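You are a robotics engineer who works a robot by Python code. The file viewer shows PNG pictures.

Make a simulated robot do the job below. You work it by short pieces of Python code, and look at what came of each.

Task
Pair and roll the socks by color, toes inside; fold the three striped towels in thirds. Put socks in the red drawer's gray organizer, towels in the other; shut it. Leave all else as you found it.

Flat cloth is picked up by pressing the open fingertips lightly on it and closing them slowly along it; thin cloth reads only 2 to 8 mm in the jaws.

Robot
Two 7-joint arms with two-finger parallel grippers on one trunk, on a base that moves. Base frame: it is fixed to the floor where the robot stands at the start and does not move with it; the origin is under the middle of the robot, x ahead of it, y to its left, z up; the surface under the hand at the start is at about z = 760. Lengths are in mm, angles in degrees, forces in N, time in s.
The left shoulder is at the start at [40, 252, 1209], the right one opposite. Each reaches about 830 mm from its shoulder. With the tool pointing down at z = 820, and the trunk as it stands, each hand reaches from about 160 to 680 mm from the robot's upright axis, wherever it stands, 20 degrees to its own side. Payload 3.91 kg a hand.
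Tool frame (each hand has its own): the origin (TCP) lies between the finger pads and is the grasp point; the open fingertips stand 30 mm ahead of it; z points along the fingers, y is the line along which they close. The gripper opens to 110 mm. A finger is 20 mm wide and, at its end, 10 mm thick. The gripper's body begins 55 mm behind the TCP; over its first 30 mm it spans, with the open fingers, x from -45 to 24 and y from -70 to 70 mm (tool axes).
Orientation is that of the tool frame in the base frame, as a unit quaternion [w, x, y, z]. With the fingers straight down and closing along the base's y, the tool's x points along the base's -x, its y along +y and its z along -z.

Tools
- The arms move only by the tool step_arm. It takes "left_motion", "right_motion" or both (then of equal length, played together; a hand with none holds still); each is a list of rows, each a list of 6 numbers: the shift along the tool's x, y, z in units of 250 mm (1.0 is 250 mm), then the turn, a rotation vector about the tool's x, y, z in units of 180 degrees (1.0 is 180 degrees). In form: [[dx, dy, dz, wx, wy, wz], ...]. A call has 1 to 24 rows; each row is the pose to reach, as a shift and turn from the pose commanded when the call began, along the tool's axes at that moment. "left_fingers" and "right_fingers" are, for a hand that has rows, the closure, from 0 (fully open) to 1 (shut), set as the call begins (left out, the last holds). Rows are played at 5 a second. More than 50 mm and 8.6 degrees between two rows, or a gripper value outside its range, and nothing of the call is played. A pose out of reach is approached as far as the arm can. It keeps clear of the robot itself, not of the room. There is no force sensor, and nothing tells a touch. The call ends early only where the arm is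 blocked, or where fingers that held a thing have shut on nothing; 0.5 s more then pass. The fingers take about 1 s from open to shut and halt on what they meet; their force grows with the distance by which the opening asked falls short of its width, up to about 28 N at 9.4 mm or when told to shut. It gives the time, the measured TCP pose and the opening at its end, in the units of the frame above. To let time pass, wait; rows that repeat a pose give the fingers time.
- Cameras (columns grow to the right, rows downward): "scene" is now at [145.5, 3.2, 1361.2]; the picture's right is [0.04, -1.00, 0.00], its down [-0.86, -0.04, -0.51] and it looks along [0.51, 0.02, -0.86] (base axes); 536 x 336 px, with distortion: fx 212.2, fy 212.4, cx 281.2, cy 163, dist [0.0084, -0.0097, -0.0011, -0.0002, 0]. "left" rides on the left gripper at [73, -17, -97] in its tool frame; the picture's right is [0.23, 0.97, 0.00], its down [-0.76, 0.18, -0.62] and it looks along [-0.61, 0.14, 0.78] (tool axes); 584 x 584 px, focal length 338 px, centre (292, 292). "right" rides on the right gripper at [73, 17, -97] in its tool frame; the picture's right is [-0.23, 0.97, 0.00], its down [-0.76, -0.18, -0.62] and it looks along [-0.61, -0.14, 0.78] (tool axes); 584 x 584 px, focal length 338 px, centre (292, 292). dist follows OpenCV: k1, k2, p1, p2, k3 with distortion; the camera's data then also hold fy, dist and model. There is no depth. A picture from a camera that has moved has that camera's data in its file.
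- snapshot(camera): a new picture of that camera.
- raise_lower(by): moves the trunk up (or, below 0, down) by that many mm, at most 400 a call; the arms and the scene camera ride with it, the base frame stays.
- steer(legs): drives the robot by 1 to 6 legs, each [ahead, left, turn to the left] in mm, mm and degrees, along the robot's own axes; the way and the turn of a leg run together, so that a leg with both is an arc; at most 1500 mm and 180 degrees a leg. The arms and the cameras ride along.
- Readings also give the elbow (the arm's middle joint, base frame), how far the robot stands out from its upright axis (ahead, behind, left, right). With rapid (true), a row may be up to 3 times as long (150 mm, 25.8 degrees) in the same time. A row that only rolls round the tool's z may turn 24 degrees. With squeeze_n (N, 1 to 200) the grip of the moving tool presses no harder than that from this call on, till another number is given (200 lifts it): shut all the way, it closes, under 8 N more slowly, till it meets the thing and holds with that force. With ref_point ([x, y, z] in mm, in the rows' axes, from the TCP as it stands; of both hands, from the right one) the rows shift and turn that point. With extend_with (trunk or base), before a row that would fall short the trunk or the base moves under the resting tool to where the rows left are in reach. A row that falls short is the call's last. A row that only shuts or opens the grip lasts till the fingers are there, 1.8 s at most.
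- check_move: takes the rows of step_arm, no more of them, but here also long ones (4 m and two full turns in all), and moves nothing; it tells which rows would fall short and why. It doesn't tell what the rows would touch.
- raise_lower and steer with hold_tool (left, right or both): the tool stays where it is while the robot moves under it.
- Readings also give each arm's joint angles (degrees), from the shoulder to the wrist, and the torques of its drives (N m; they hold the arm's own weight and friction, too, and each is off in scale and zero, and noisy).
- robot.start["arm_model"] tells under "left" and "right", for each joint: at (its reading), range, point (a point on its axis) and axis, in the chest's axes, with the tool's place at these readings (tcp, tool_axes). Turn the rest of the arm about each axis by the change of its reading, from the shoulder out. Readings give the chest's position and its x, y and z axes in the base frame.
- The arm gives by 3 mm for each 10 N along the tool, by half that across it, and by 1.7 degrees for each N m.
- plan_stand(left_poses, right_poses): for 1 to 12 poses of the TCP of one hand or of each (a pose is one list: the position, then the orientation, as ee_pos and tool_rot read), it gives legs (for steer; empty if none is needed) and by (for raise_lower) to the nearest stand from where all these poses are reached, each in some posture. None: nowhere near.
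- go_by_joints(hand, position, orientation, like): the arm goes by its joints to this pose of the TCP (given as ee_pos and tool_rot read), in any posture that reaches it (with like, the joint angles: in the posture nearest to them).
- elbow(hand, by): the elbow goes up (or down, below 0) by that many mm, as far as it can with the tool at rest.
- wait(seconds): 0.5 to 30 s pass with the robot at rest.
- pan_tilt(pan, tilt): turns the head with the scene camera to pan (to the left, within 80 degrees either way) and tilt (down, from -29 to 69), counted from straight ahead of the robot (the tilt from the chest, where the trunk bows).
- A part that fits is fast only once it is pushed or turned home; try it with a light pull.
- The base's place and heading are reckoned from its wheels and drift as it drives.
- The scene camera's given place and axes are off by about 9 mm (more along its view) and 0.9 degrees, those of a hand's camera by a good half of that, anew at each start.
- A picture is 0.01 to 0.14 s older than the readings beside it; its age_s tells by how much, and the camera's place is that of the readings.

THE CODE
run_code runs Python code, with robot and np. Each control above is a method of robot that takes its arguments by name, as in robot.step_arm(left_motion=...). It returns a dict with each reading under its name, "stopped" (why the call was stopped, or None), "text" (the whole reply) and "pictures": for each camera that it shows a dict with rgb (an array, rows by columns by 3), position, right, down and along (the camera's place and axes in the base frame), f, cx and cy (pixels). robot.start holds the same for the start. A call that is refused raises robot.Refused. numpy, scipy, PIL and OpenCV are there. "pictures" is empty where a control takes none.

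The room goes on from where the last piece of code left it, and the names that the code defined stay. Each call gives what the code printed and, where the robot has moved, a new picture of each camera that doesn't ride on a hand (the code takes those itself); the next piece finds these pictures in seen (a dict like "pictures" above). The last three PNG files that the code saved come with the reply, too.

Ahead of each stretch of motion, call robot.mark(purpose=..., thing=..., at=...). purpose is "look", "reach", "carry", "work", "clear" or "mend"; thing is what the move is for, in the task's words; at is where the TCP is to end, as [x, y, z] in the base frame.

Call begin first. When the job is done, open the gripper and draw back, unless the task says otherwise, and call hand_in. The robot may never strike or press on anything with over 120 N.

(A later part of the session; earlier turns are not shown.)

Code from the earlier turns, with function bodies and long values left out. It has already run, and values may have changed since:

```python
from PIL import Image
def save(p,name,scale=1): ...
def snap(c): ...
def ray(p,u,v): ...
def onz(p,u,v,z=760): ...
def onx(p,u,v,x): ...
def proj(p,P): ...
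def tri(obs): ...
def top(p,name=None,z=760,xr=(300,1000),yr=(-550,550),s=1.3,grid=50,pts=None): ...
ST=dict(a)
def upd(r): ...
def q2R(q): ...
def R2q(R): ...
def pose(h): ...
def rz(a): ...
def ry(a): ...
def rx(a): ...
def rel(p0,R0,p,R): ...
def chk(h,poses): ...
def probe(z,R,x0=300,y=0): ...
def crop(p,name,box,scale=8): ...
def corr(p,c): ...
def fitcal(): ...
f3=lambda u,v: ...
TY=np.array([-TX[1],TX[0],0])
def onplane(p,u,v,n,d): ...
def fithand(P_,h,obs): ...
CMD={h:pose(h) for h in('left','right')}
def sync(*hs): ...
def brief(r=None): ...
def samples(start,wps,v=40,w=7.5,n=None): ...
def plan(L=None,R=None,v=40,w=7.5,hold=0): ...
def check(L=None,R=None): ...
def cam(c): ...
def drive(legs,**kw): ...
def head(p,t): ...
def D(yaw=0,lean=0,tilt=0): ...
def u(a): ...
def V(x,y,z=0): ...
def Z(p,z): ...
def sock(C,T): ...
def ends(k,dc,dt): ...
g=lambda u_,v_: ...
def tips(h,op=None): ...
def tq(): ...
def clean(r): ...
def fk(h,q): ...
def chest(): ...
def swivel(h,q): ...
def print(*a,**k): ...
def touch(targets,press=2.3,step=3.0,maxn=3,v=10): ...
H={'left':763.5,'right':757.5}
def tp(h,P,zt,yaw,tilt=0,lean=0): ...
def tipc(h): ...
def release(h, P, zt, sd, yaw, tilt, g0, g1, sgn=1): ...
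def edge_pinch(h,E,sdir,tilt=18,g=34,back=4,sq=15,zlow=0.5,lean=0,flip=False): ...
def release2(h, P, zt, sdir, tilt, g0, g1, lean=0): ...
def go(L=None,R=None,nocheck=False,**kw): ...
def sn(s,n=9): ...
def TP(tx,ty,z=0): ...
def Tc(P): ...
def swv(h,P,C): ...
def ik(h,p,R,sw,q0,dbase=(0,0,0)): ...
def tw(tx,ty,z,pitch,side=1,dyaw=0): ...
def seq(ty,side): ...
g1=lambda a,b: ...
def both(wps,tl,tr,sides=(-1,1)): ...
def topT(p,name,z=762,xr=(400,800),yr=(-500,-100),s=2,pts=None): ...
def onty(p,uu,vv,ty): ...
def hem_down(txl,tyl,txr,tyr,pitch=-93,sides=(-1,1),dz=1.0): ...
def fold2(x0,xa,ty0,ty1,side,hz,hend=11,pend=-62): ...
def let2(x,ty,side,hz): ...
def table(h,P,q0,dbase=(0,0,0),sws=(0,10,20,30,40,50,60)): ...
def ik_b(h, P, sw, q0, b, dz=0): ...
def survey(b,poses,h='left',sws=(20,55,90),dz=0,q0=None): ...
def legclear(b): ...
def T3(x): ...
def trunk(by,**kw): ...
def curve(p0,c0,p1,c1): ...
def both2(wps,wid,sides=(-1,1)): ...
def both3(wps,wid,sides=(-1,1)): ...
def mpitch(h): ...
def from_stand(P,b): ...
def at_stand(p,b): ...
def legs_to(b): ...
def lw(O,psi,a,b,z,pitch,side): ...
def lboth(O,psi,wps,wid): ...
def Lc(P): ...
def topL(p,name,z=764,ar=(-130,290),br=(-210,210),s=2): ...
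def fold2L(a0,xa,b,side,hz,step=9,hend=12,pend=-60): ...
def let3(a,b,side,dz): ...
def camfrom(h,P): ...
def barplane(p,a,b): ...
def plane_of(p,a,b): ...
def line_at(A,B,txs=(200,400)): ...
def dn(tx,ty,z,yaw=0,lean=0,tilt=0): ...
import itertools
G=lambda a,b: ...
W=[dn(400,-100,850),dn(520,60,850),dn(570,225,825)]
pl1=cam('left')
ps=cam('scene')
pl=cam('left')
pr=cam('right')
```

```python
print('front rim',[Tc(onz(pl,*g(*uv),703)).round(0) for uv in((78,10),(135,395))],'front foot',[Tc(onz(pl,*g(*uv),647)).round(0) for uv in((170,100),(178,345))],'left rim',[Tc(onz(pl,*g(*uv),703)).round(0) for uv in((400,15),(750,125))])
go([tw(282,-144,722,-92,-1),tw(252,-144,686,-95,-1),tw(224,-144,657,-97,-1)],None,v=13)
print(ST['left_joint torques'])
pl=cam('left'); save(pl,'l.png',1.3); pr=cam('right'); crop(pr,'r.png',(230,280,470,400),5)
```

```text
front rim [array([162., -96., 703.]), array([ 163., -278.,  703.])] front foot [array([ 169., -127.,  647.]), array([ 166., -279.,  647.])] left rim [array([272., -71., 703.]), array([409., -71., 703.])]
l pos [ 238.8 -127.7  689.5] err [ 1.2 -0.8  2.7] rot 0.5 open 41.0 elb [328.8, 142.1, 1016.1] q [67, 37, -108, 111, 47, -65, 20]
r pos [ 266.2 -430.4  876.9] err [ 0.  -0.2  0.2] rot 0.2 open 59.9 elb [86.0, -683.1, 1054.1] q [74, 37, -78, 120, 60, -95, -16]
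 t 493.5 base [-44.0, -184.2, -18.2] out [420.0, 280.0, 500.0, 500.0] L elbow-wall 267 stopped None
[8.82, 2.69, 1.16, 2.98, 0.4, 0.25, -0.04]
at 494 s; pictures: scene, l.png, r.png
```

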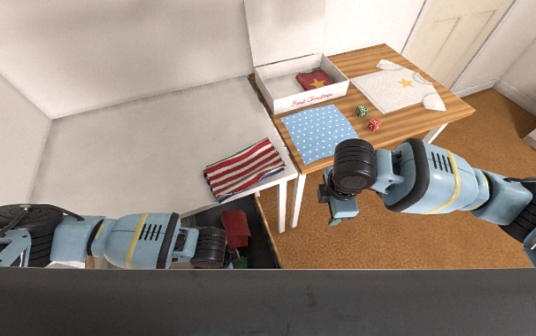

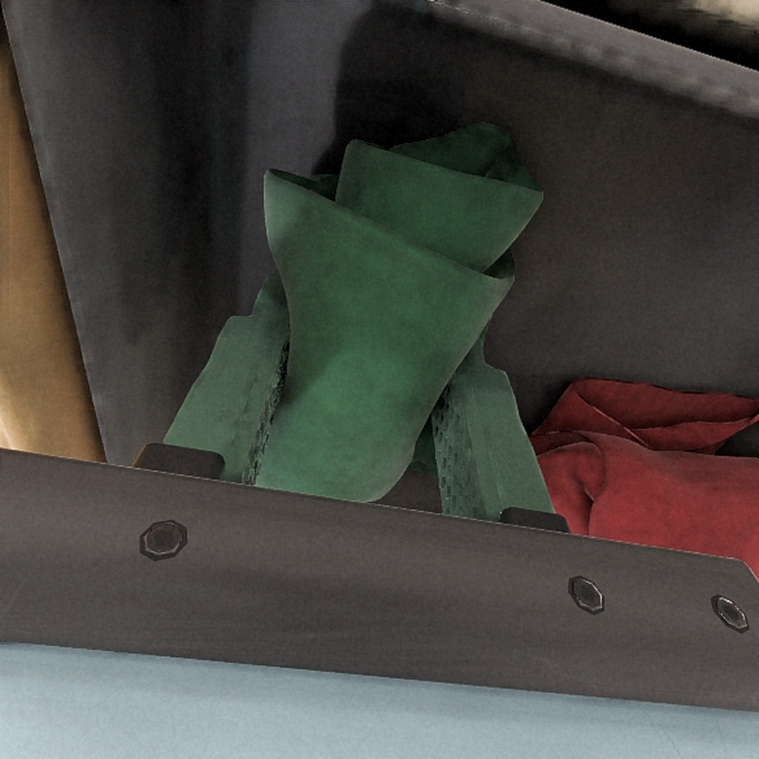

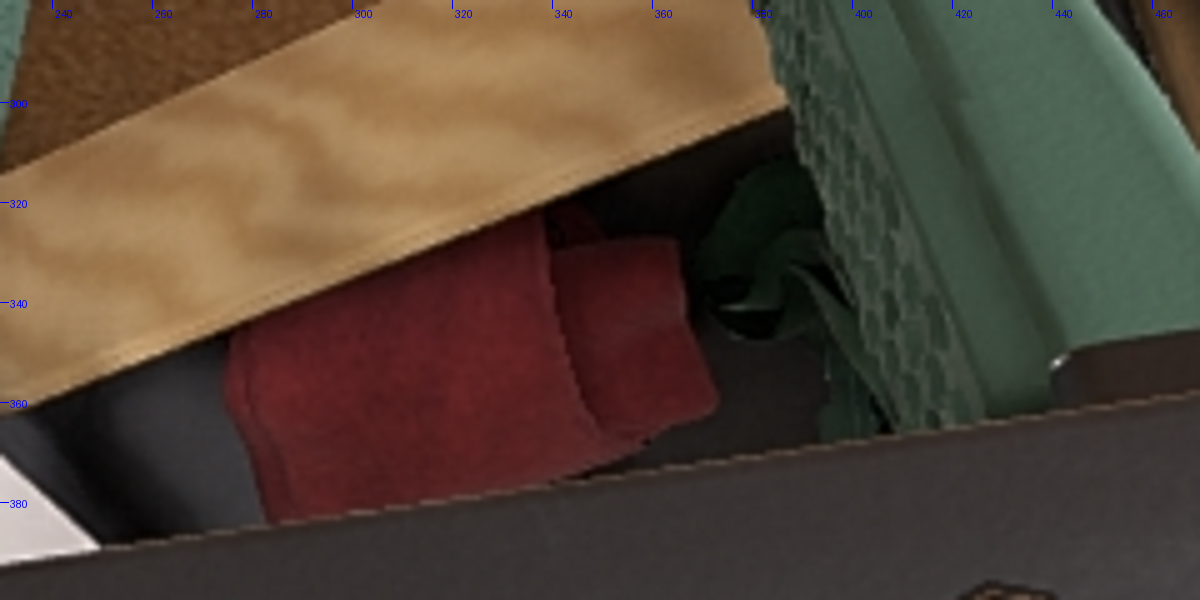

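```python
robot.mark(purpose='clear',thing='green socks',at=TP(270,-140,830).tolist())
go([tw(227,-144,664,-97,-1),tw(229,-144,666,-97,-1)],None,lf=82,v=5,hold=2)
go([tw(236,-144,720,-95,-1),tw(275,-135,810,-90,-1)],None,v=30)
ps=cam('scene'); pl=cam('left'); save(pl,'l.png',1.6); pr=cam('right'); crop(pr,'r.png',(230,280,470,400),5)
```

```text
l pos [ 241.  -127.2  695.8] err [-1.6 -0.6  0. ] rot 0.4 open 82.1 elb [331.1, 144.0, 1020.0] q [68, 37, -108, 112, 48, -66, 19]
r pos [ 266.2 -430.4  877.1] err [ 0.  -0.2  0.4] rot 0.2 open 59.9 elb [86.0, -683.1, 1054.1] q [74, 37, -78, 120, 60, -95, -16]
 t 494.8 base [-44.1, -184.2, -18.2] out [420.0, 280.0, 500.0, 500.0] L elbow-wall 266 stopped None
l pos [ 282.8 -114.4  841. ] err [-1.3  0.1  1. ] rot 0.3 open 82.1 elb [356.0, 179.8, 1094.1] q [82, 46, -101, 133, 56, -81, 23]
r pos [ 266.  -430.4  876.8] err [-0.2 -0.2  0.1] rot 0.2 open 59.9 elb [86.0, -683.1, 1054.1] q [74, 37, -78, 120, 60, -95, -16]
 t 496.5 base [-44.1, -184.2, -18.2] out [420.0, 280.0, 540.0, 500.0] L elbow-wall 232 stopped None
at 496 s; pictures: scene, l.png, r.png
```

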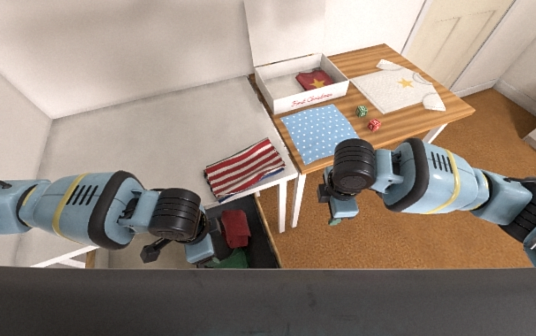

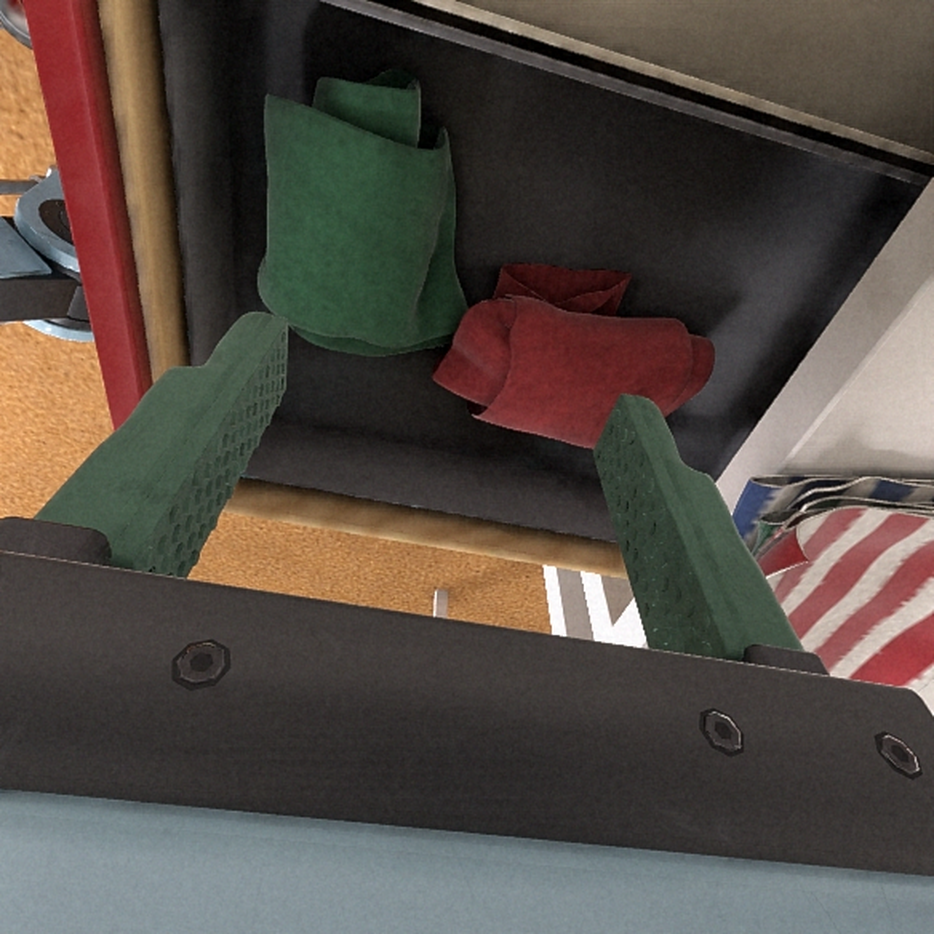

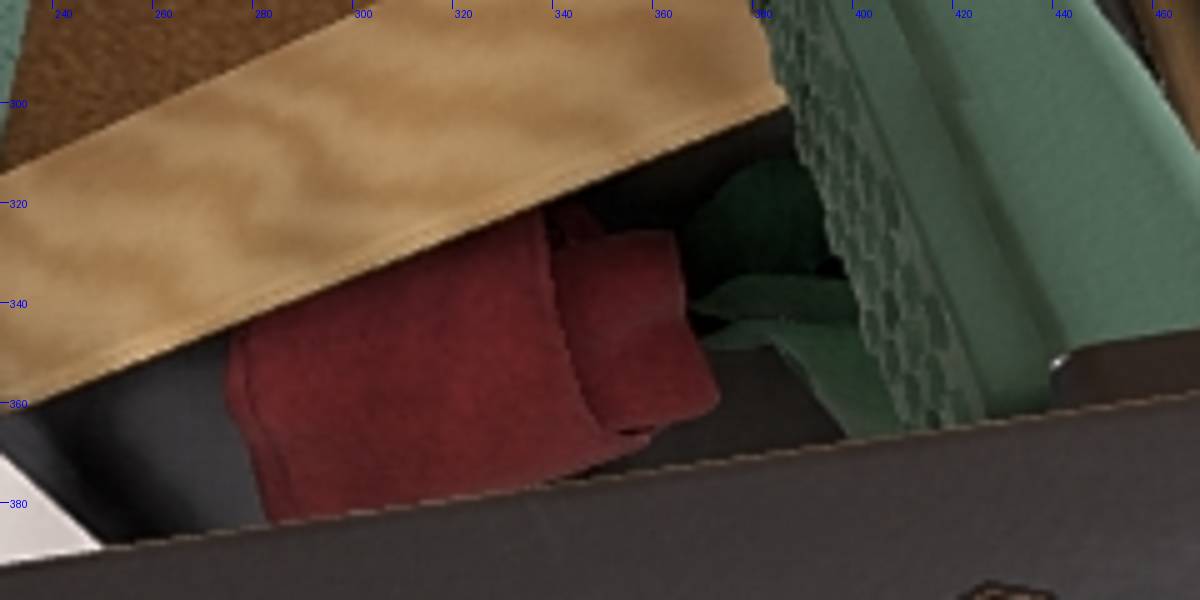

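```python
TL=dict(grip=tw(410,140,765,-35,-1),mid=tw(340,140,720,-45,-1),end=tw(290,140,660,-58,-1))
TR=dict(grip=tw(410,10,765,-35,1),mid=tw(340,10,720,-45,1),end=tw(290,10,660,-58,1))
qL=[60,30,-80,100,10,-70,0]; qR=[70,10,-80,80,10,-70,0]
for b in itertools.product((-180,-120,-70),(-140,-90,-40),(4,15,25)):
    s=''; ok=True
    for nm in('grip','end'):
        r=[ik_b('left',TL[nm],sw,qL,b) for sw in(25,60,90)]; rr=ik_b('right',TR[nm],70,qR,b)
        if r[0][1]>1 or rr[1]>1 or rr[0][1]<-14: ok=False
        s+=' |%s L q4 %d q6 %d w %d/%d/%d  R q2 %d q4 %d q6 %d'%(nm,r[0][0][3],r[0][0][5],*[385-x[2]@TY for x in r],rr[0][1],rr[0][3],rr[0][5])
    if ok: print(b,s)
```

```text
(-180, -140, 15)  |grip L q4 79 q6 -39 w 177/95/68  R q2 -4 q4 55 q6 -69 |end L q4 84 q6 -55 w 174/87/59  R q2 -5 q4 57 q6 -67
(-180, -140, 25)  |grip L q4 67 q6 -35 w 191/122/100  R q2 8 q4 69 q6 -77 |end L q4 73 q6 -53 w 186/110/85  R q2 6 q4 69 q6 -73
(-180, -90, 4)  |grip L q4 91 q6 -45 w 131/44/22  R q2 -9 q4 54 q6 -63 |end L q4 93 q6 -58 w 124/37/17  R q2 -8 q4 57 q6 -63
(-180, -90, 15)  |grip L q4 80 q6 -42 w 141/64/44  R q2 5 q4 69 q6 -72 |end L q4 84 q6 -57 w 134/54/36  R q2 4 q4 70 q6 -70
(-180, -90, 25)  |grip L q4 68 q6 -37 w 158/92/74  R q2 17 q4 80 q6 -79 |end L q4 74 q6 -55 w 150/78/60  R q2 15 q4 80 q6 -75
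(-180, -40, 4)  |grip L q4 90 q6 -48 w 94/17/5  R q2 0 q4 66 q6 -65 |end L q4 92 q6 -61 w 83/9/2  R q2 1 q4 69 q6 -66
(-180, -40, 15)  |grip L q4 79 q6 -45 w 108/39/26  R q2 14 q4 79 q6 -73 |end L q4 83 q6 -59 w 97/28/19  R q2 13 q4 80 q6 -72
(-180, -40, 25)  |grip L q4 67 q6 -40 w 128/67/55  R q2 25 q4 89 q6 -79 |end L q4 73 q6 -56 w 116/52/42  R q2 23 q4 88 q6 -76
(-120, -140, 15)  |grip L q4 93 q6 -42 w 169/73/41  R q2 -3 q4 67 q6 -79 |end L q4 95 q6 -57 w 170/70/37  R q2 -5 q4 66 q6 -74
(-120, -140, 25)  |grip L q4 83 q6 -40 w 180/93/64  R q2 8 q4 78 q6 -87 |end L q4 87 q6 -56 w 179/87/56  R q2 4 q4 76 q6 -79
(-120, -90, 4)  |grip L q4 102 q6 -47 w 120/24/1  R q2 -5 q4 67 q6 -74 |end L q4 103 q6 -58 w 115/21/1  R q2 -6 q4 68 q6 -71
(-120, -90, 15)  |grip L q4 93 q6 -45 w 128/39/17  R q2 6 q4 79 q6 -82 |end L q4 95 q6 -59 w 122/34/14  R q2 3 q4 78 q6 -77
(-120, -90, 25)  |grip L q4 84 q6 -42 w 143/61/39  R q2 17 q4 88 q6 -88 |end L q4 87 q6 -57 w 137/53/32  R q2 13 q4 86 q6 -81
(-120, -40, 4)  |grip L q4 102 q6 -51 w 78/-3/-13  R q2 3 q4 78 q6 -75 |end L q4 102 q6 -62 w 65/-9/-10  R q2 2 q4 79 q6 -73
(-120, -40, 15)  |grip L q4 93 q6 -49 w 91/12/1  R q2 14 q4 88 q6 -83 |end L q4 94 q6 -61 w 79/5/0  R q2 12 q4 87 q6 -78
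(-120, -40, 25)  |grip L q4 83 q6 -46 w 108/34/21  R q2 25 q4 97 q6 -89 |end L q4 87 q6 -59 w 98/25/15  R q2 21 q4 94 q6 -82
(-70, -140, 15)  |grip L q4 102 q6 -43 w 167/60/24  R q2 -3 q4 74 q6 -87 |end L q4 103 q6 -56 w 170/62/23  R q2 -7 q4 71 q6 -79
(-70, -140, 25)  |grip L q4 94 q6 -42 w 175/76/43  R q2 6 q4 83 q6 -94 |end L q4 96 q6 -56 w 177/75/39  R q2 1 q4 79 q6 -84
(-70, -90, 4)  |grip L q4 111 q6 -47 w 113/12/-11  R q2 -5 q4 76 q6 -82 |end L q4 109 q6 -57 w 107/10/-8  R q2 -7 q4 75 q6 -76
(-70, -90, 15)  |grip L q4 103 q6 -47 w 120/24/1  R q2 5 q4 85 q6 -89 |end L q4 103 q6 -58 w 114/20/0  R q2 1 q4 82 q6 -82
(-70, -90, 25)  |grip L q4 95 q6 -45 w 133/42/18  R q2 15 q4 93 q6 -96 |end L q4 96 q6 -58 w 128/37/15  R q2 9 q4 89 q6 -86
(-70, -40, 4)  |grip L q4 110 q6 -53 w 64/-18/-23  R q2 3 q4 86 q6 -83 |end L q4 108 q6 -62 w 49/-21/-16  R q2 1 q4 85 q6 -78
(-70, -40, 15)  |grip L q4 102 q6 -51 w 77/-4/-13  R q2 14 q4 94 q6 -90 |end L q4 102 q6 -62 w 64/-9/-11  R q2 10 q4 92 q6 -83
(-70, -40, 25)  |grip L q4 94 q6 -49 w 95/14/0  R q2 23 q4 102 q6 -96 |end L q4 96 q6 -61 w 84/7/0  R q2 17 q4 98 q6 -87
at 496 s; pictures: none, as the robot has not moved
```

```python
for b in((-200,-175,25),(-220,-175,22),(-200,-190,28)):
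    s=''
    for nm in('grip','end'):
        r=[ik_b('left',TL[nm],sw,qL,b) for sw in(25,60,90)]; rr=ik_b('right',TR[nm],70,qR,b)
        s+=' |%s L q4 %d q6 %d w %d/%d/%d  R q2 %d q4 %d q6 %d'%(nm,r[0][0][3],r[0][0][5],*[385-x[2]@TY for x in r],rr[0][1],rr[0][3],rr[0][5])
    print(b,s)
topT(ps,'t.png',z=775,xr=(360,660),yr=(-470,-100),s=2.8)
topT(pl,'t2.png',z=772,xr=(380,620),yr=(-330,-120),s=4)
```

```text
(-200, -175, 25)  |grip L q4 59 q6 -31 w 220/159/137  R q2 1 q4 56 q6 -71 |end L q4 66 q6 -51 w 215/144/118  R q2 0 q4 56 q6 -68
(-220, -175, 22)  |grip L q4 56 q6 -30 w 220/162/142  R q2 -4 q4 45 q6 -64 |end L q4 65 q6 -50 w 214/146/121  R q2 -5 q4 47 q6 -63
(-200, -190, 28)  |grip L q4 53 q6 -28 w 236/182/162  R q2 2 q4 56 q6 -72 |end L q4 61 q6 -49 w 231/165/140  R q2 0 q4 56 q6 -69
at 496 s; pictures: t.png, t2.png
```

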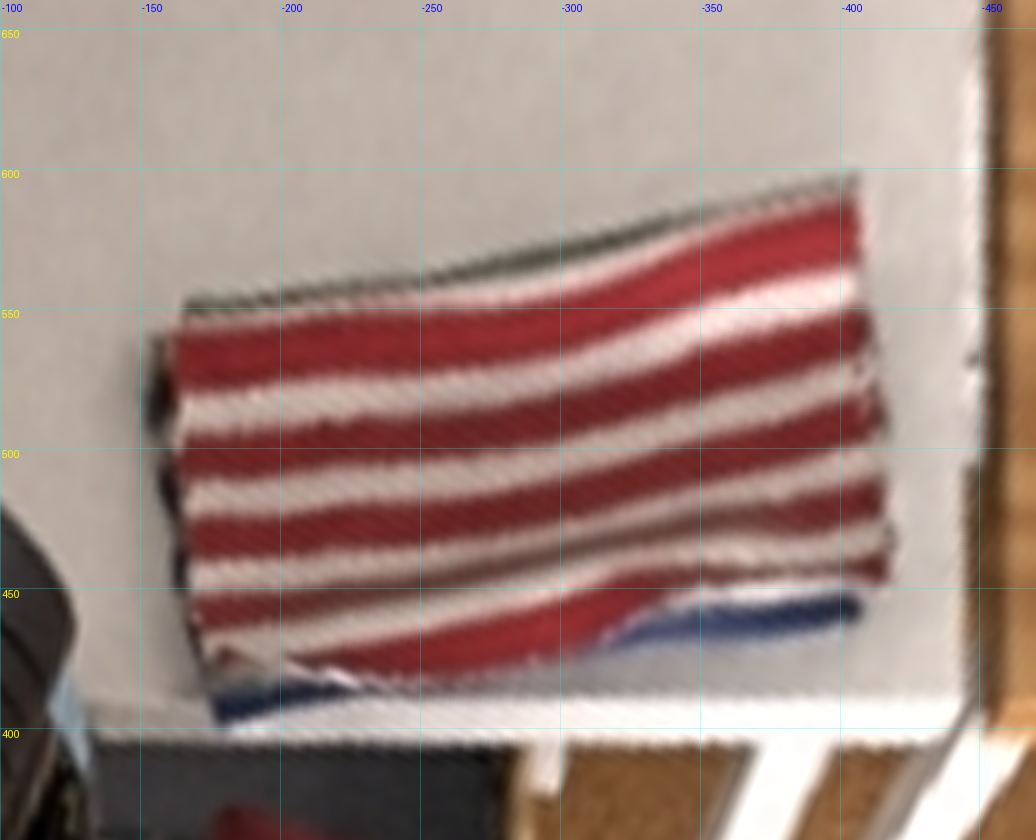

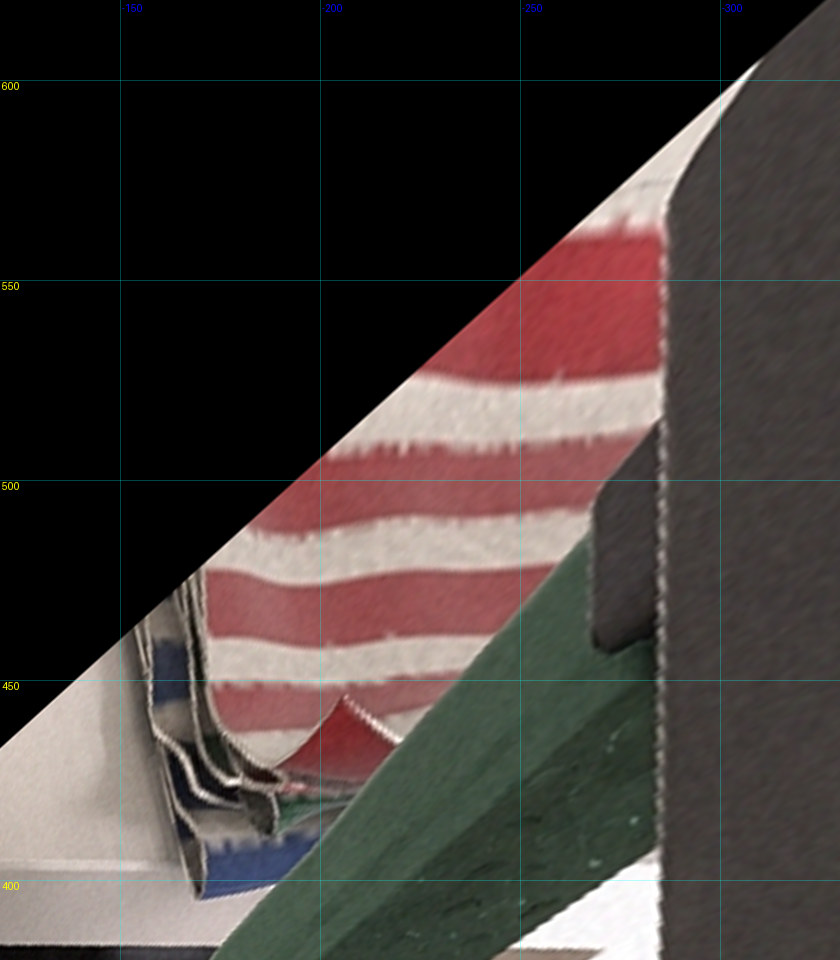

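```python
def stackpose(cx,cy,rot,z,off=(13,34.5)):
    c,s=np.cos(np.radians(rot)),np.sin(np.radians(rot))
    return dn(cx+off[0]*c-off[1]*s,cy+off[0]*s+off[1]*c,z,rot)
for P in(stackpose(497,-286,8,768),stackpose(495,-50,0,768),stackpose(458,76,0,768)):
    r=[ik_b('left',P,sw,ST['left_joint angles'],ST['robot x, y, heading']) for sw in(60,90,110)]
    print([round(385-x[2]@TY) for x in r],np.round(r[1][0]),r[1][1])
robot.mark(purpose='reach',thing='striped towels',at=stackpose(497,-286,8,769)[0].tolist())
P=stackpose(497,-286,8,768.3)
go([dn(400,-205,850,-40),stackpose(490,-283,8,815),stackpose(497,-286,8,785),P],None,lf=90,v=26,w=8)
print(ST['left_joint torques'])
pl=cam('left'); save(pl,'l.png',1.3)
```

```text
[368, 368, 388] [ 87.  23. -95.  70.  76. -71.  81.] 0.0
[191, 169, 185] [ 70.  58. -77.  93.  69. -72.  58.] 0.0
[129, 88, 95] [ 33.  70. -37. 100.  66. -73.  45.] 0.0
l pos [ 520.6 -213.6  799.6] err [-1.4 -1.2  1.3] rot 0.2 open 90.2 elb [379.1, 49.0, 1068.1] q [81, 23, -84, 71, 68, -77, 79]
r pos [ 265.9 -430.3  877.1] err [-0.3 -0.1  0.4] rot 0.2 open 59.9 elb [86.0, -683.1, 1054.1] q [74, 37, -78, 120, 60, -95, -16]
 t 500.1 base [-44.1, -184.2, -18.2] out [600.0, 280.0, 420.0, 500.0] L elbow-wall 364 stopped None
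[23.77, 2.08, 4.15, 1.55, -0.05, -0.05, 0.1]
at 500 s; pictures: scene, l.png
```

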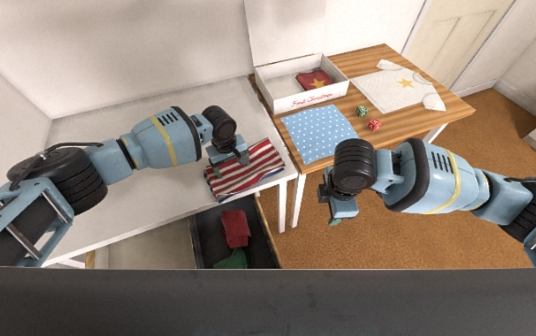

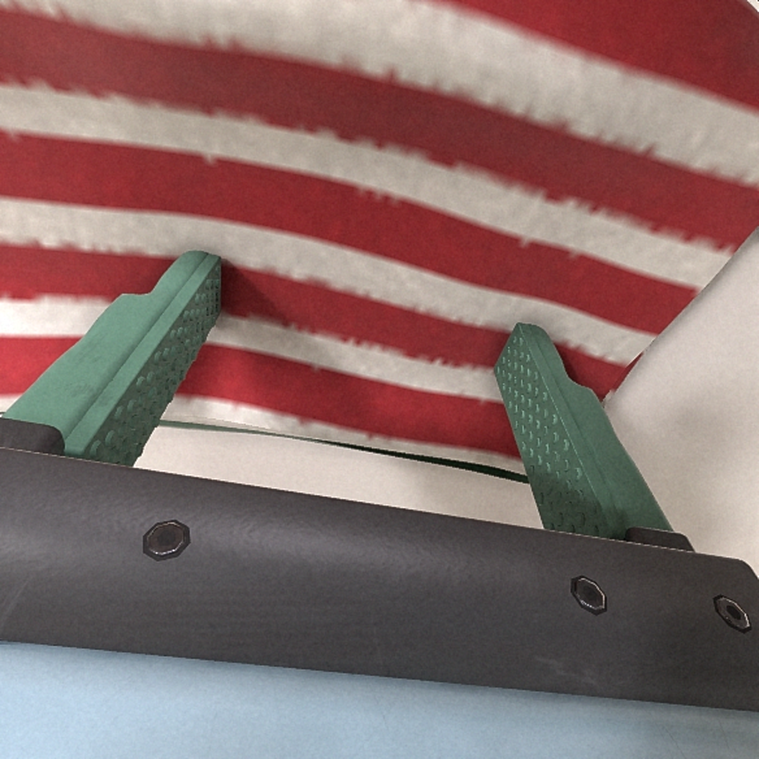

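```python
robot.mark(purpose='carry',thing='striped towels',at=stackpose(458,76,0,768)[0].tolist())
go([stackpose(497,-286,8,767.3),stackpose(502,-220,2,767.3),stackpose(500,-60,0,767.3)],None,v=16,w=2)
print(ST['left_joint torques'])
ps=cam('scene'); pl=cam('left'); save(pl,'l.png',1.3); topT(ps,'t.png',z=775,xr=(340,640),yr=(-250,250),s=2.2)
```

```text
l pos [512.7  10.4 799.7] err [-0.8 -1.7  2.4] rot 0.3 open 90.1 elb [326.1, 231.0, 1099.1] q [75, 56, -82, 92, 71, -71, 59]
r pos [ 265.7 -430.5  877. ] err [-0.5 -0.3  0.3] rot 0.2 open 59.9 elb [86.0, -683.1, 1054.1] q [74, 37, -78, 120, 60, -95, -16]
 t 503.6 base [-44.1, -184.2, -18.2] out [520.0, 280.0, 580.0, 500.0] L elbow-wall 179 stopped None
[15.51, 7.66, 3.71, 0.01, -0.19, -0.34, 0.02]
at 504 s; pictures: scene, l.png, t.png
```

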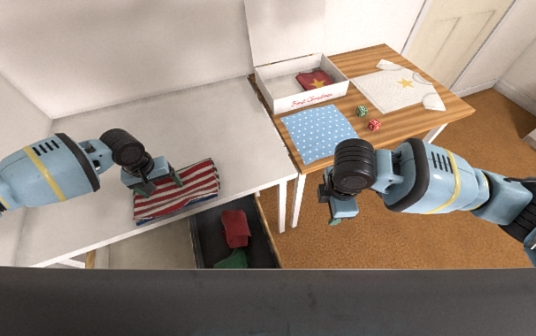

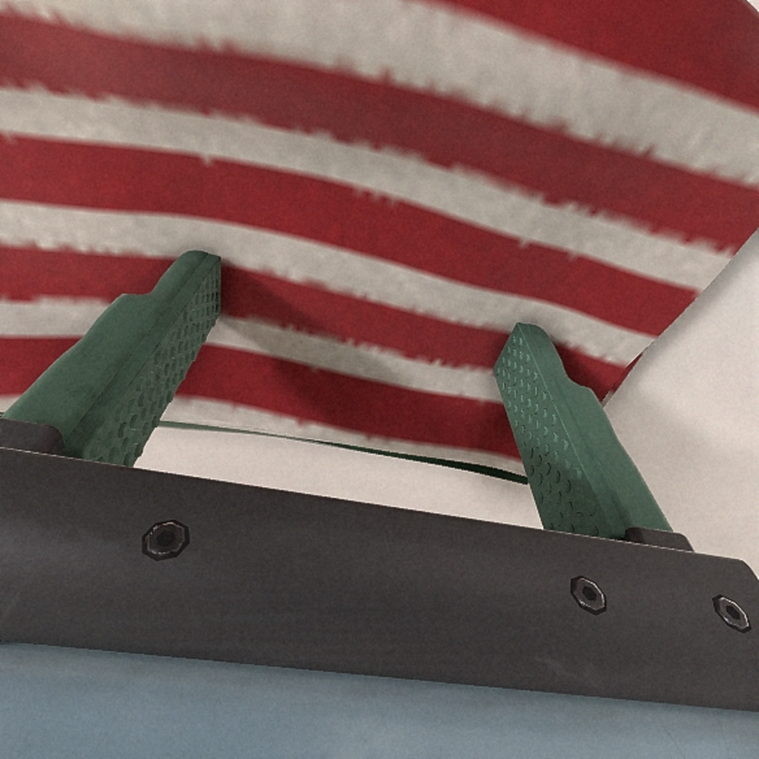

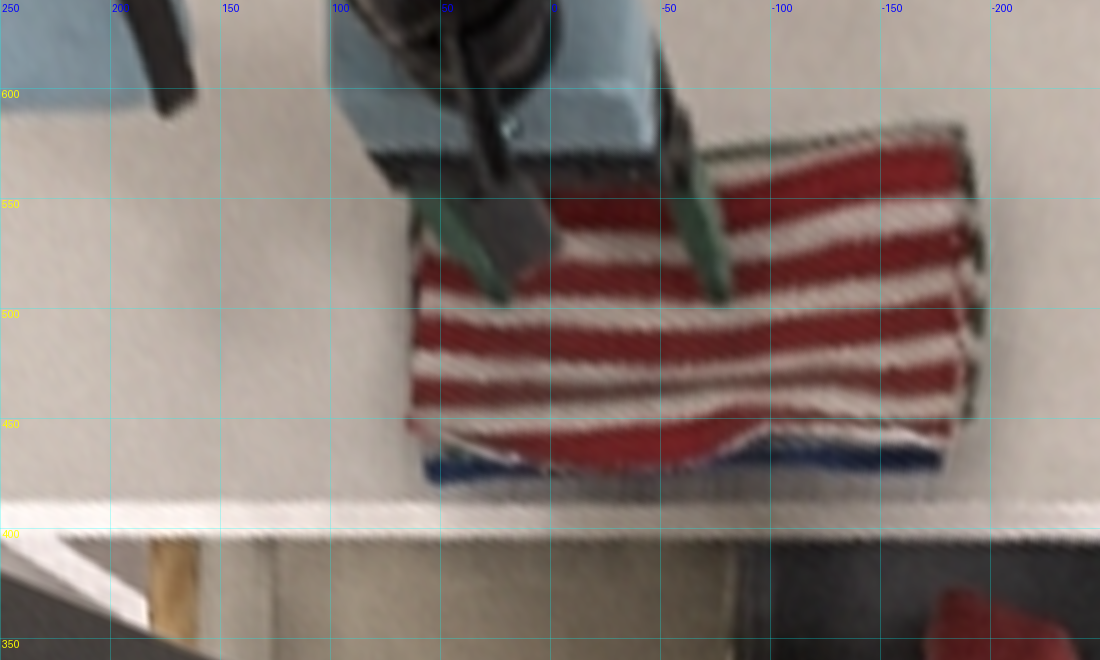

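```python
topT(ps,'t.png',z=703,xr=(250,480),yr=(-150,300),s=2.5,); topT(ps,'t2.png',z=647,xr=(250,480),yr=(-150,300),s=2.5); topT(ps,'t3.png',z=768,xr=(380,610),yr=(-250,200),s=2.5)
```

```text
at 504 s; pictures: t.png, t2.png, t3.png
```

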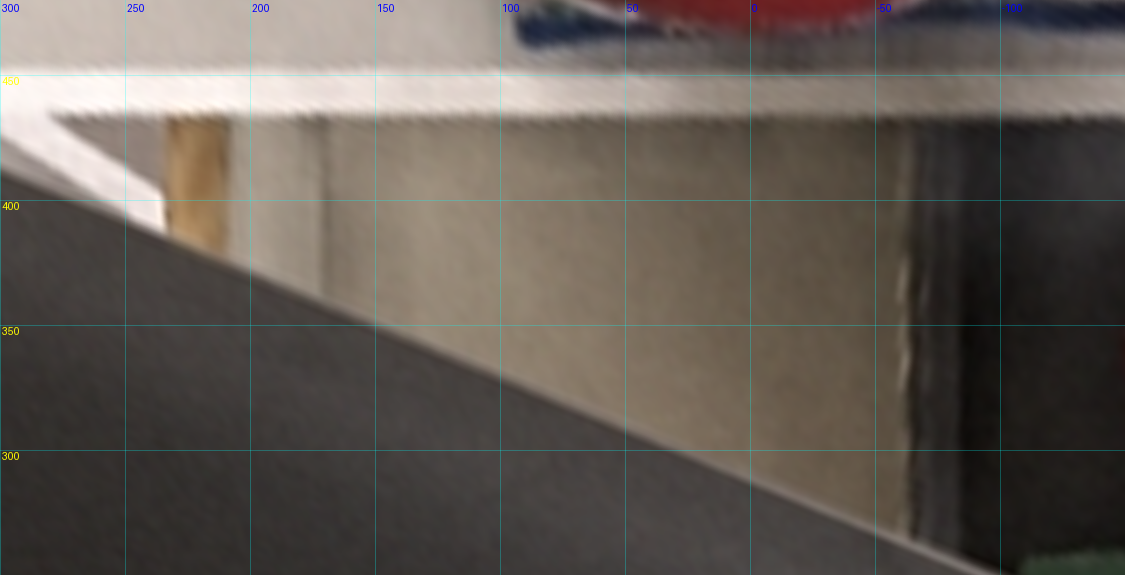

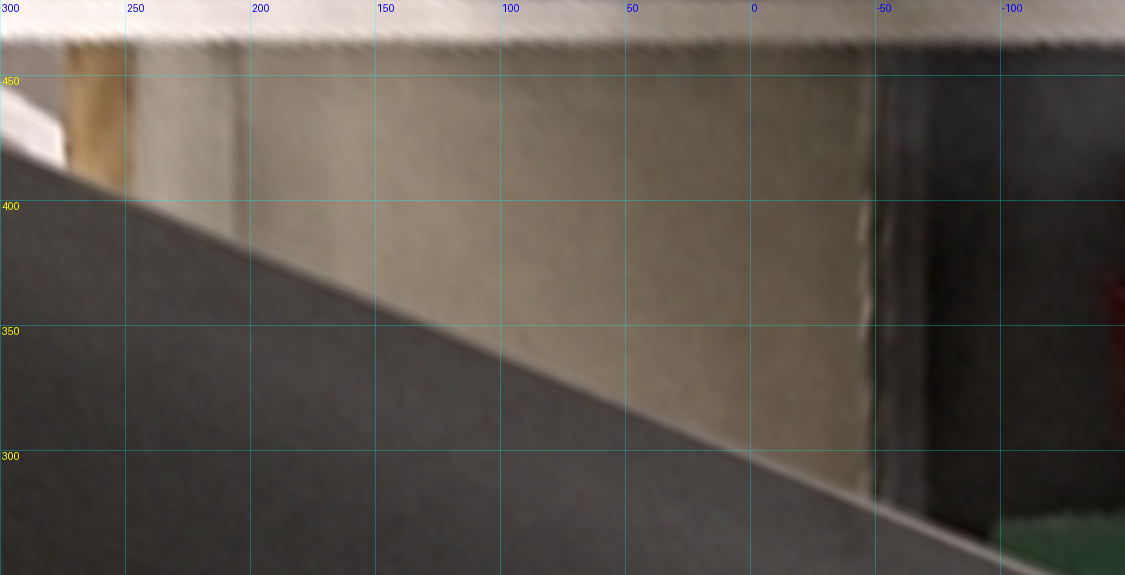

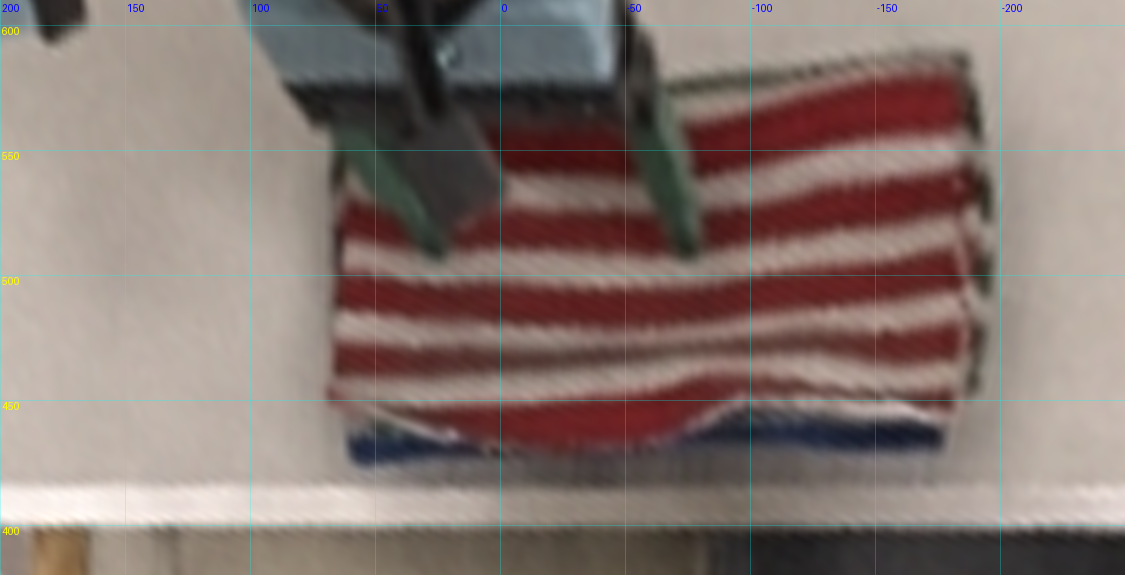

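```python
upd(robot.elbow(hand='left',by=-75)); print(swivel('left',ST['left_joint angles']))
go([stackpose(497,55,-1,767.3),stackpose(480,78,-1.2,767.3),stackpose(455,81,-1.2,767.3)],None,v=14,w=2)
ps=cam('scene'); pl=cam('left'); save(pl,'l.png',1.3); topT(ps,'t.png',z=768,xr=(330,600),yr=(-120,300),s=2.5)
```

```text
(69, 208)
l pos [459.7 148.6 800.4] err [ 0.7 -0.6  3.1] rot 0.3 open 90.1 elb [225.1, 317.0, 1099.1] q [34, 72, -40, 101, 67, -71, 44]
r pos [ 265.9 -430.6  877. ] err [-0.3 -0.4  0.3] rot 0.2 open 59.9 elb [86.0, -683.1, 1054.1] q [74, 37, -78, 120, 60, -95, -16]
 t 508.3 base [-44.1, -184.2, -18.2] out [420.0, 280.0, 630.0, 500.0] L elbow-wall 85 stopped None
at 508 s; pictures: scene, l.png, t.png
```

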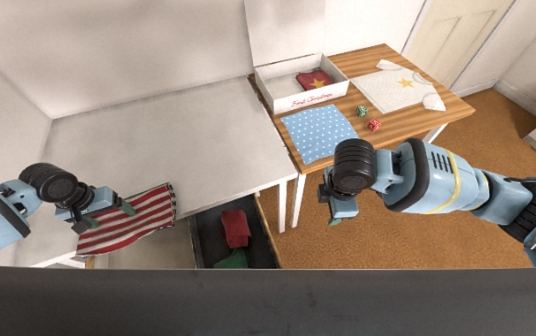

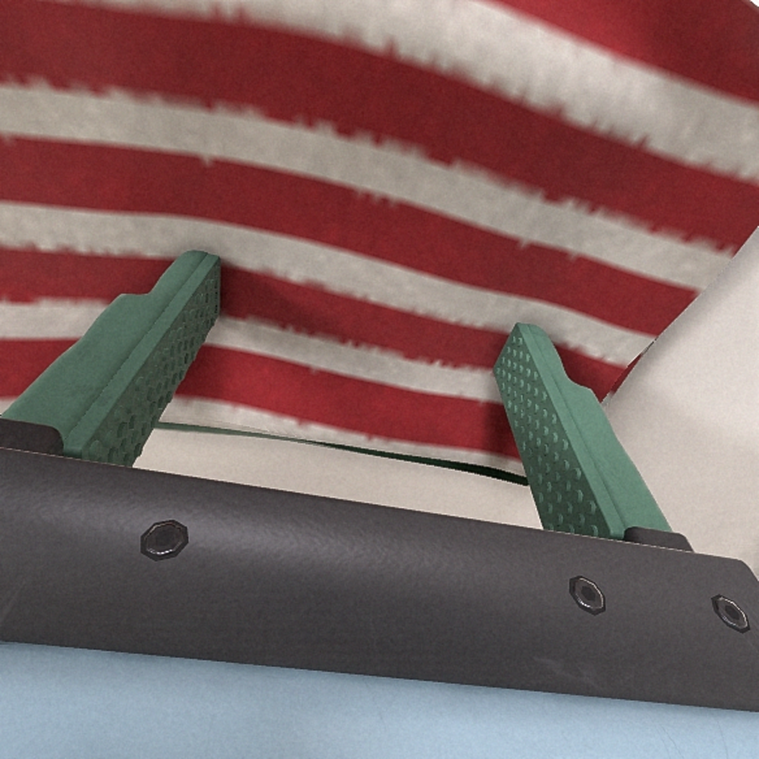

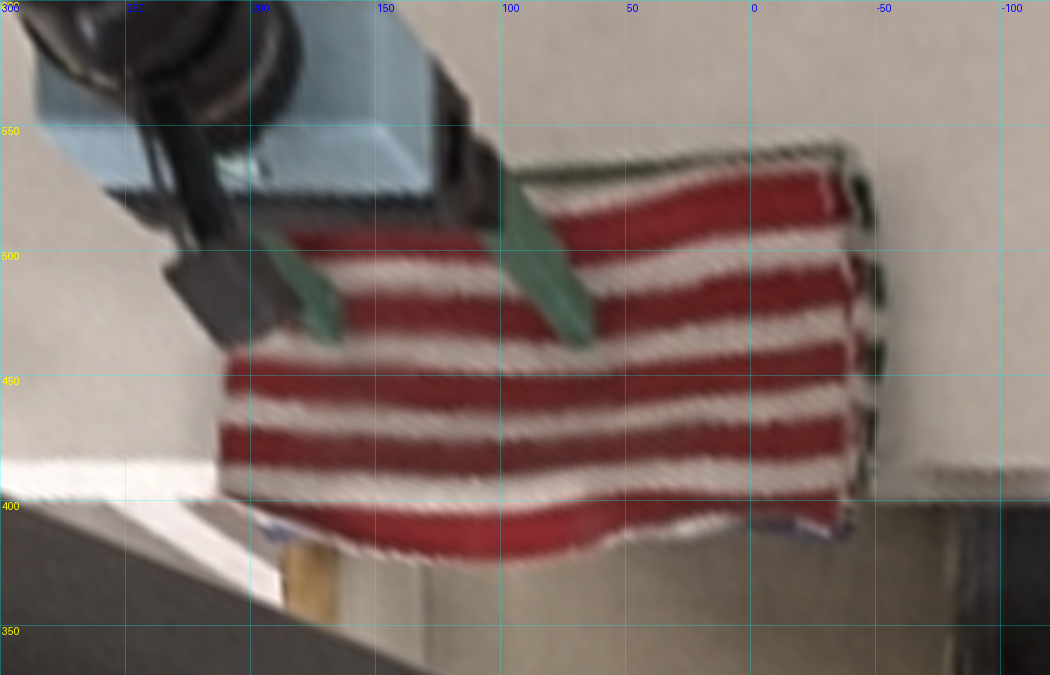

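```python
BT=(-200,-175,25)
AL=from_stand(tw(320,140,852,-35,-1),BT); AR=from_stand(tw(320,10,848,-35,1),BT); print(Tc(AL[0]),Tc(AR[0]))
robot.mark(purpose='reach',thing='striped towels',at=TP(296,75,867).tolist())
go([stackpose(457,80,-1.2,800),dn(500,30,845,-20),dn(520,-150,860,-70,0,-15),AL],None,lf=60,v=36,w=8)
go(None,[AR],v=36,w=8)
print('elbow wall at the stand',385-at_stand(ST['left_elbow'],BT)@TY)
```

```text
[ 517.91261119 -309.41866616  869.20729309] [ 428.92148742 -404.18458773  865.20729309]
l pos [ 537.3 -271.7  869.5] err [-1.9 -1.   0.3] rot 0.1 open 60.1 elb [327.0, 121.1, 1004.0] q [62, 33, -69, 99, 10, -49, -35]
r pos [ 266.1 -430.4  877. ] err [-0.1 -0.2  0.3] rot 0.2 open 59.9 elb [86.0, -683.1, 1054.1] q [74, 37, -78, 120, 60, -95, -16]
 t 513.5 base [-44.1, -184.2, -18.2] out [630.0, 280.0, 480.0, 500.0] L elbow-wall 288 stopped None
l pos [ 537.2 -271.7  869.4] err [-2.  -1.   0.2] rot 0.1 open 60.1 elb [326.9, 120.2, 1005.0] q [62, 33, -69, 98, 10, -49, -35]
r pos [ 457.  -371.5  865.1] err [-0.4  0.2 -0.1] rot 0.2 open 59.9 elb [181.9, -536.0, 1028.9] q [76, 7, -92, 87, 5, -96, 14]
 t 516.2 base [-44.1, -184.2, -18.2] out [630.0, 280.0, 480.0, 320.0] L elbow-wall 289 stopped None
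elbow wall at the stand 74.84129834176224
at 516 s; pictures: scene
```

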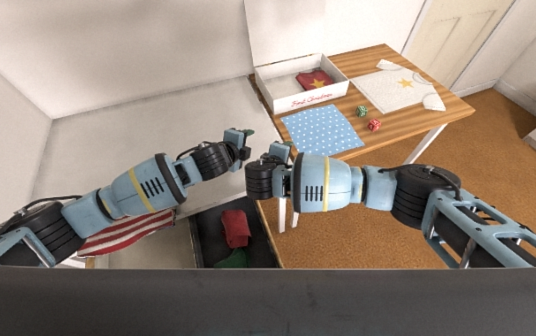

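```python
upd(robot.elbow(hand='left',by=-95)); sync()
w=385-at_stand(ST['left_elbow'],BT)@TY; print('elbow wall at the stand',w,swivel('left',ST['left_joint angles']))
if w>110: drive(legs_to(BT))
ps=cam('scene'); pl=cam('left'); pr=cam('right')
save(ps,'s.png',2); save(pl,'l.png',1.3); save(pr,'r.png',1.3)
print(Tc(tipc('left')+V(0,0,H['left'])),Tc(tipc('right')+V(0,0,H['right'])))
```

```text
elbow wall at the stand 181.03037769909002 (27, 223)
l pos [274.7 162.5 869.1] err [0. 0. 0.] rot 0.0 open 60.1 elb [-179.8, 188.8, 912.9] q [39, 15, -33, 99, 9, -54, -72]
r pos [286.5  34.1 865.2] err [0. 0. 0.] rot 0.0 open 59.9 elb [203.0, -275.1, 1028.8] q [76, 7, -92, 87, 5, -97, 14]
 t 520.3 base [-199.9, -177.9, 25.4] out [620.0, 280.0, 390.0, 320.0] L elbow-wall 184 stopped None
[310.45290086 142.27337527 851.91706422] [312.79471151  13.43211189 847.9862702 ]
at 520 s; pictures: scene, s.png, l.png, r.png
```

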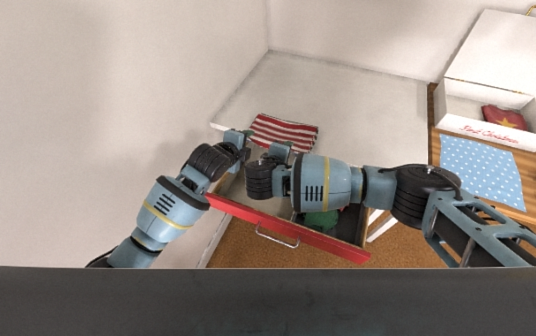

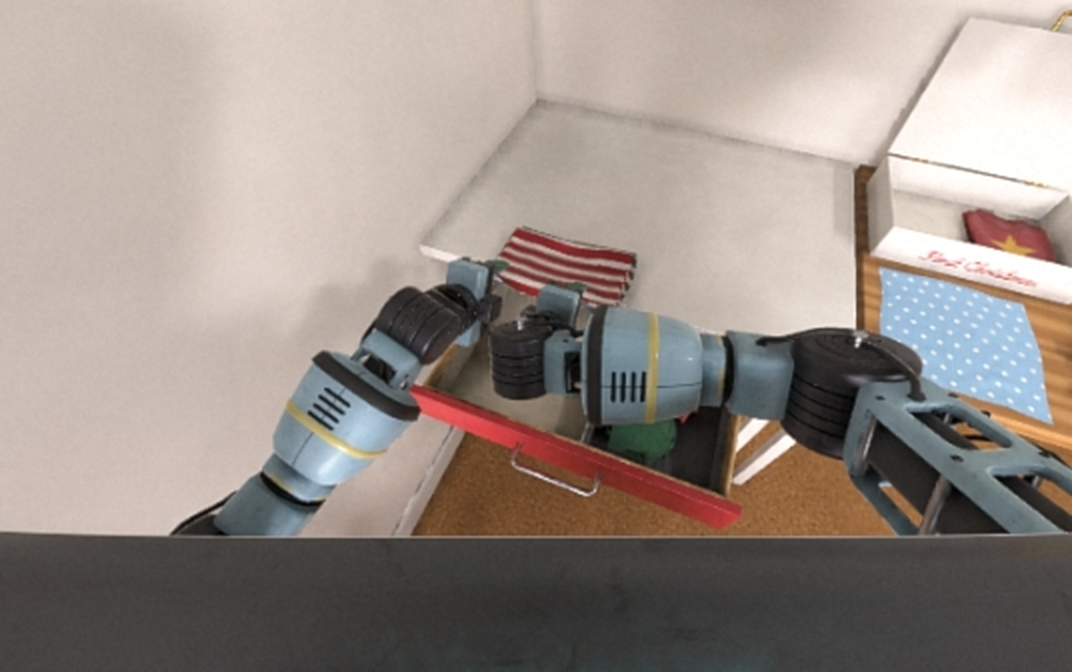

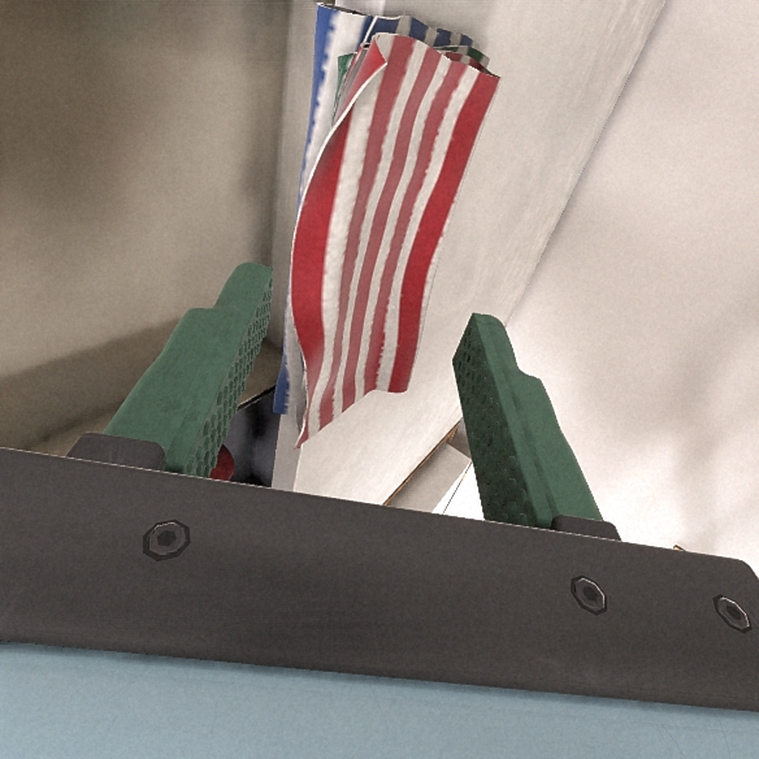

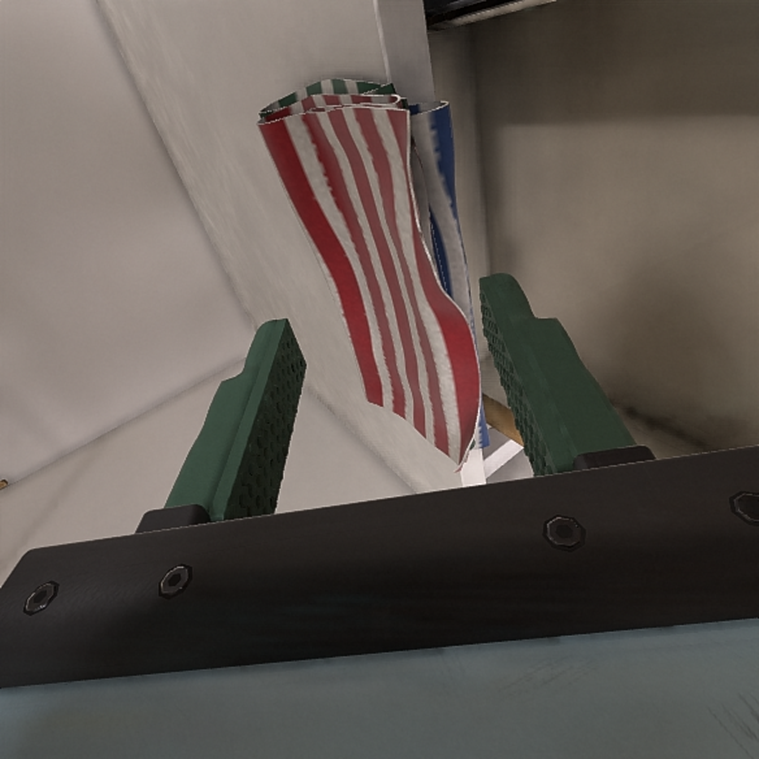

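```python
for nm,(a,b) in dict(blueNL=((318,7),(485,446)),blueNR=((278,413),(448,103)),redhemR=((296,447),(409,109)),redhemL=((387,63),(455,470)),redFL=((499,77),(367,401))).items():
    P,e=tri([(pl,*g(*a)),(pr,*g(*b))]); print(nm,Tc(P).round(0),e)
print('table top edge R',[Tc(onz(pr,*g(*uv),757.5)).round(0) for uv in((373,0),(388,80),(463,485))],'low',[Tc(onz(pr,*g(*uv),728)).round(0) for uv in((424,0),(434,100),(486,482))])
print('table top edge L',[Tc(onz(pl,*g(*uv),761)).round(0) for uv in((299,450),(295,490))],'low',[Tc(onz(pl,*g(*uv),731)).round(0) for uv in((291,0),(276,440),(273,485))])
print('tan right rim',[Tc(onz(pr,*g(*uv),700)).round(0) for uv in((440,30),(555,0))],[Tc(onz(pl,*g(*uv),703)).round(0) for uv in((240,405),(275,385))],'left rim',[Tc(onz(pr,*g(*uv),700)).round(0) for uv in((485,420),(520,443))])
topT(ps,'t.png',z=768,xr=(100,600),yr=(-330,330),s=1.6)
crop(pl,'l.png',(220,0,340,130),8); crop(pr,'r.png',(270,40,380,170),8)
```

```text
blueNL [383. 212. 750.] [0.5, 0.5]
blueNR [388. -24. 751.] [4.2, 4.2]
redhemR [378. -29. 781.] [3.8, 3.8]
redhemL [377. 202. 790.] [3.2, 3.2]
redFL [497. 207. 790.] [1.9, 1.9]
table top edge R [array([416., -67., 758.]), array([416., -37., 758.]), array([410., 283., 758.])] low [array([417., -62., 728.]), array([419., -21., 728.]), array([412., 308., 728.])]
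table top edge L [array([417., -81., 761.]), array([ 424., -144.,  761.])] low [array([388., 212., 731.]), array([422., -96., 731.]), array([ 428., -168.,  731.])]
tan right rim [array([441., -48., 700.]), array([366., -50., 700.])] [array([402., -61., 703.]), array([443., -60., 703.])] left rim [array([436., 258., 700.]), array([393., 258., 700.])]
at 520 s; pictures: t.png, l.png, r.png
```

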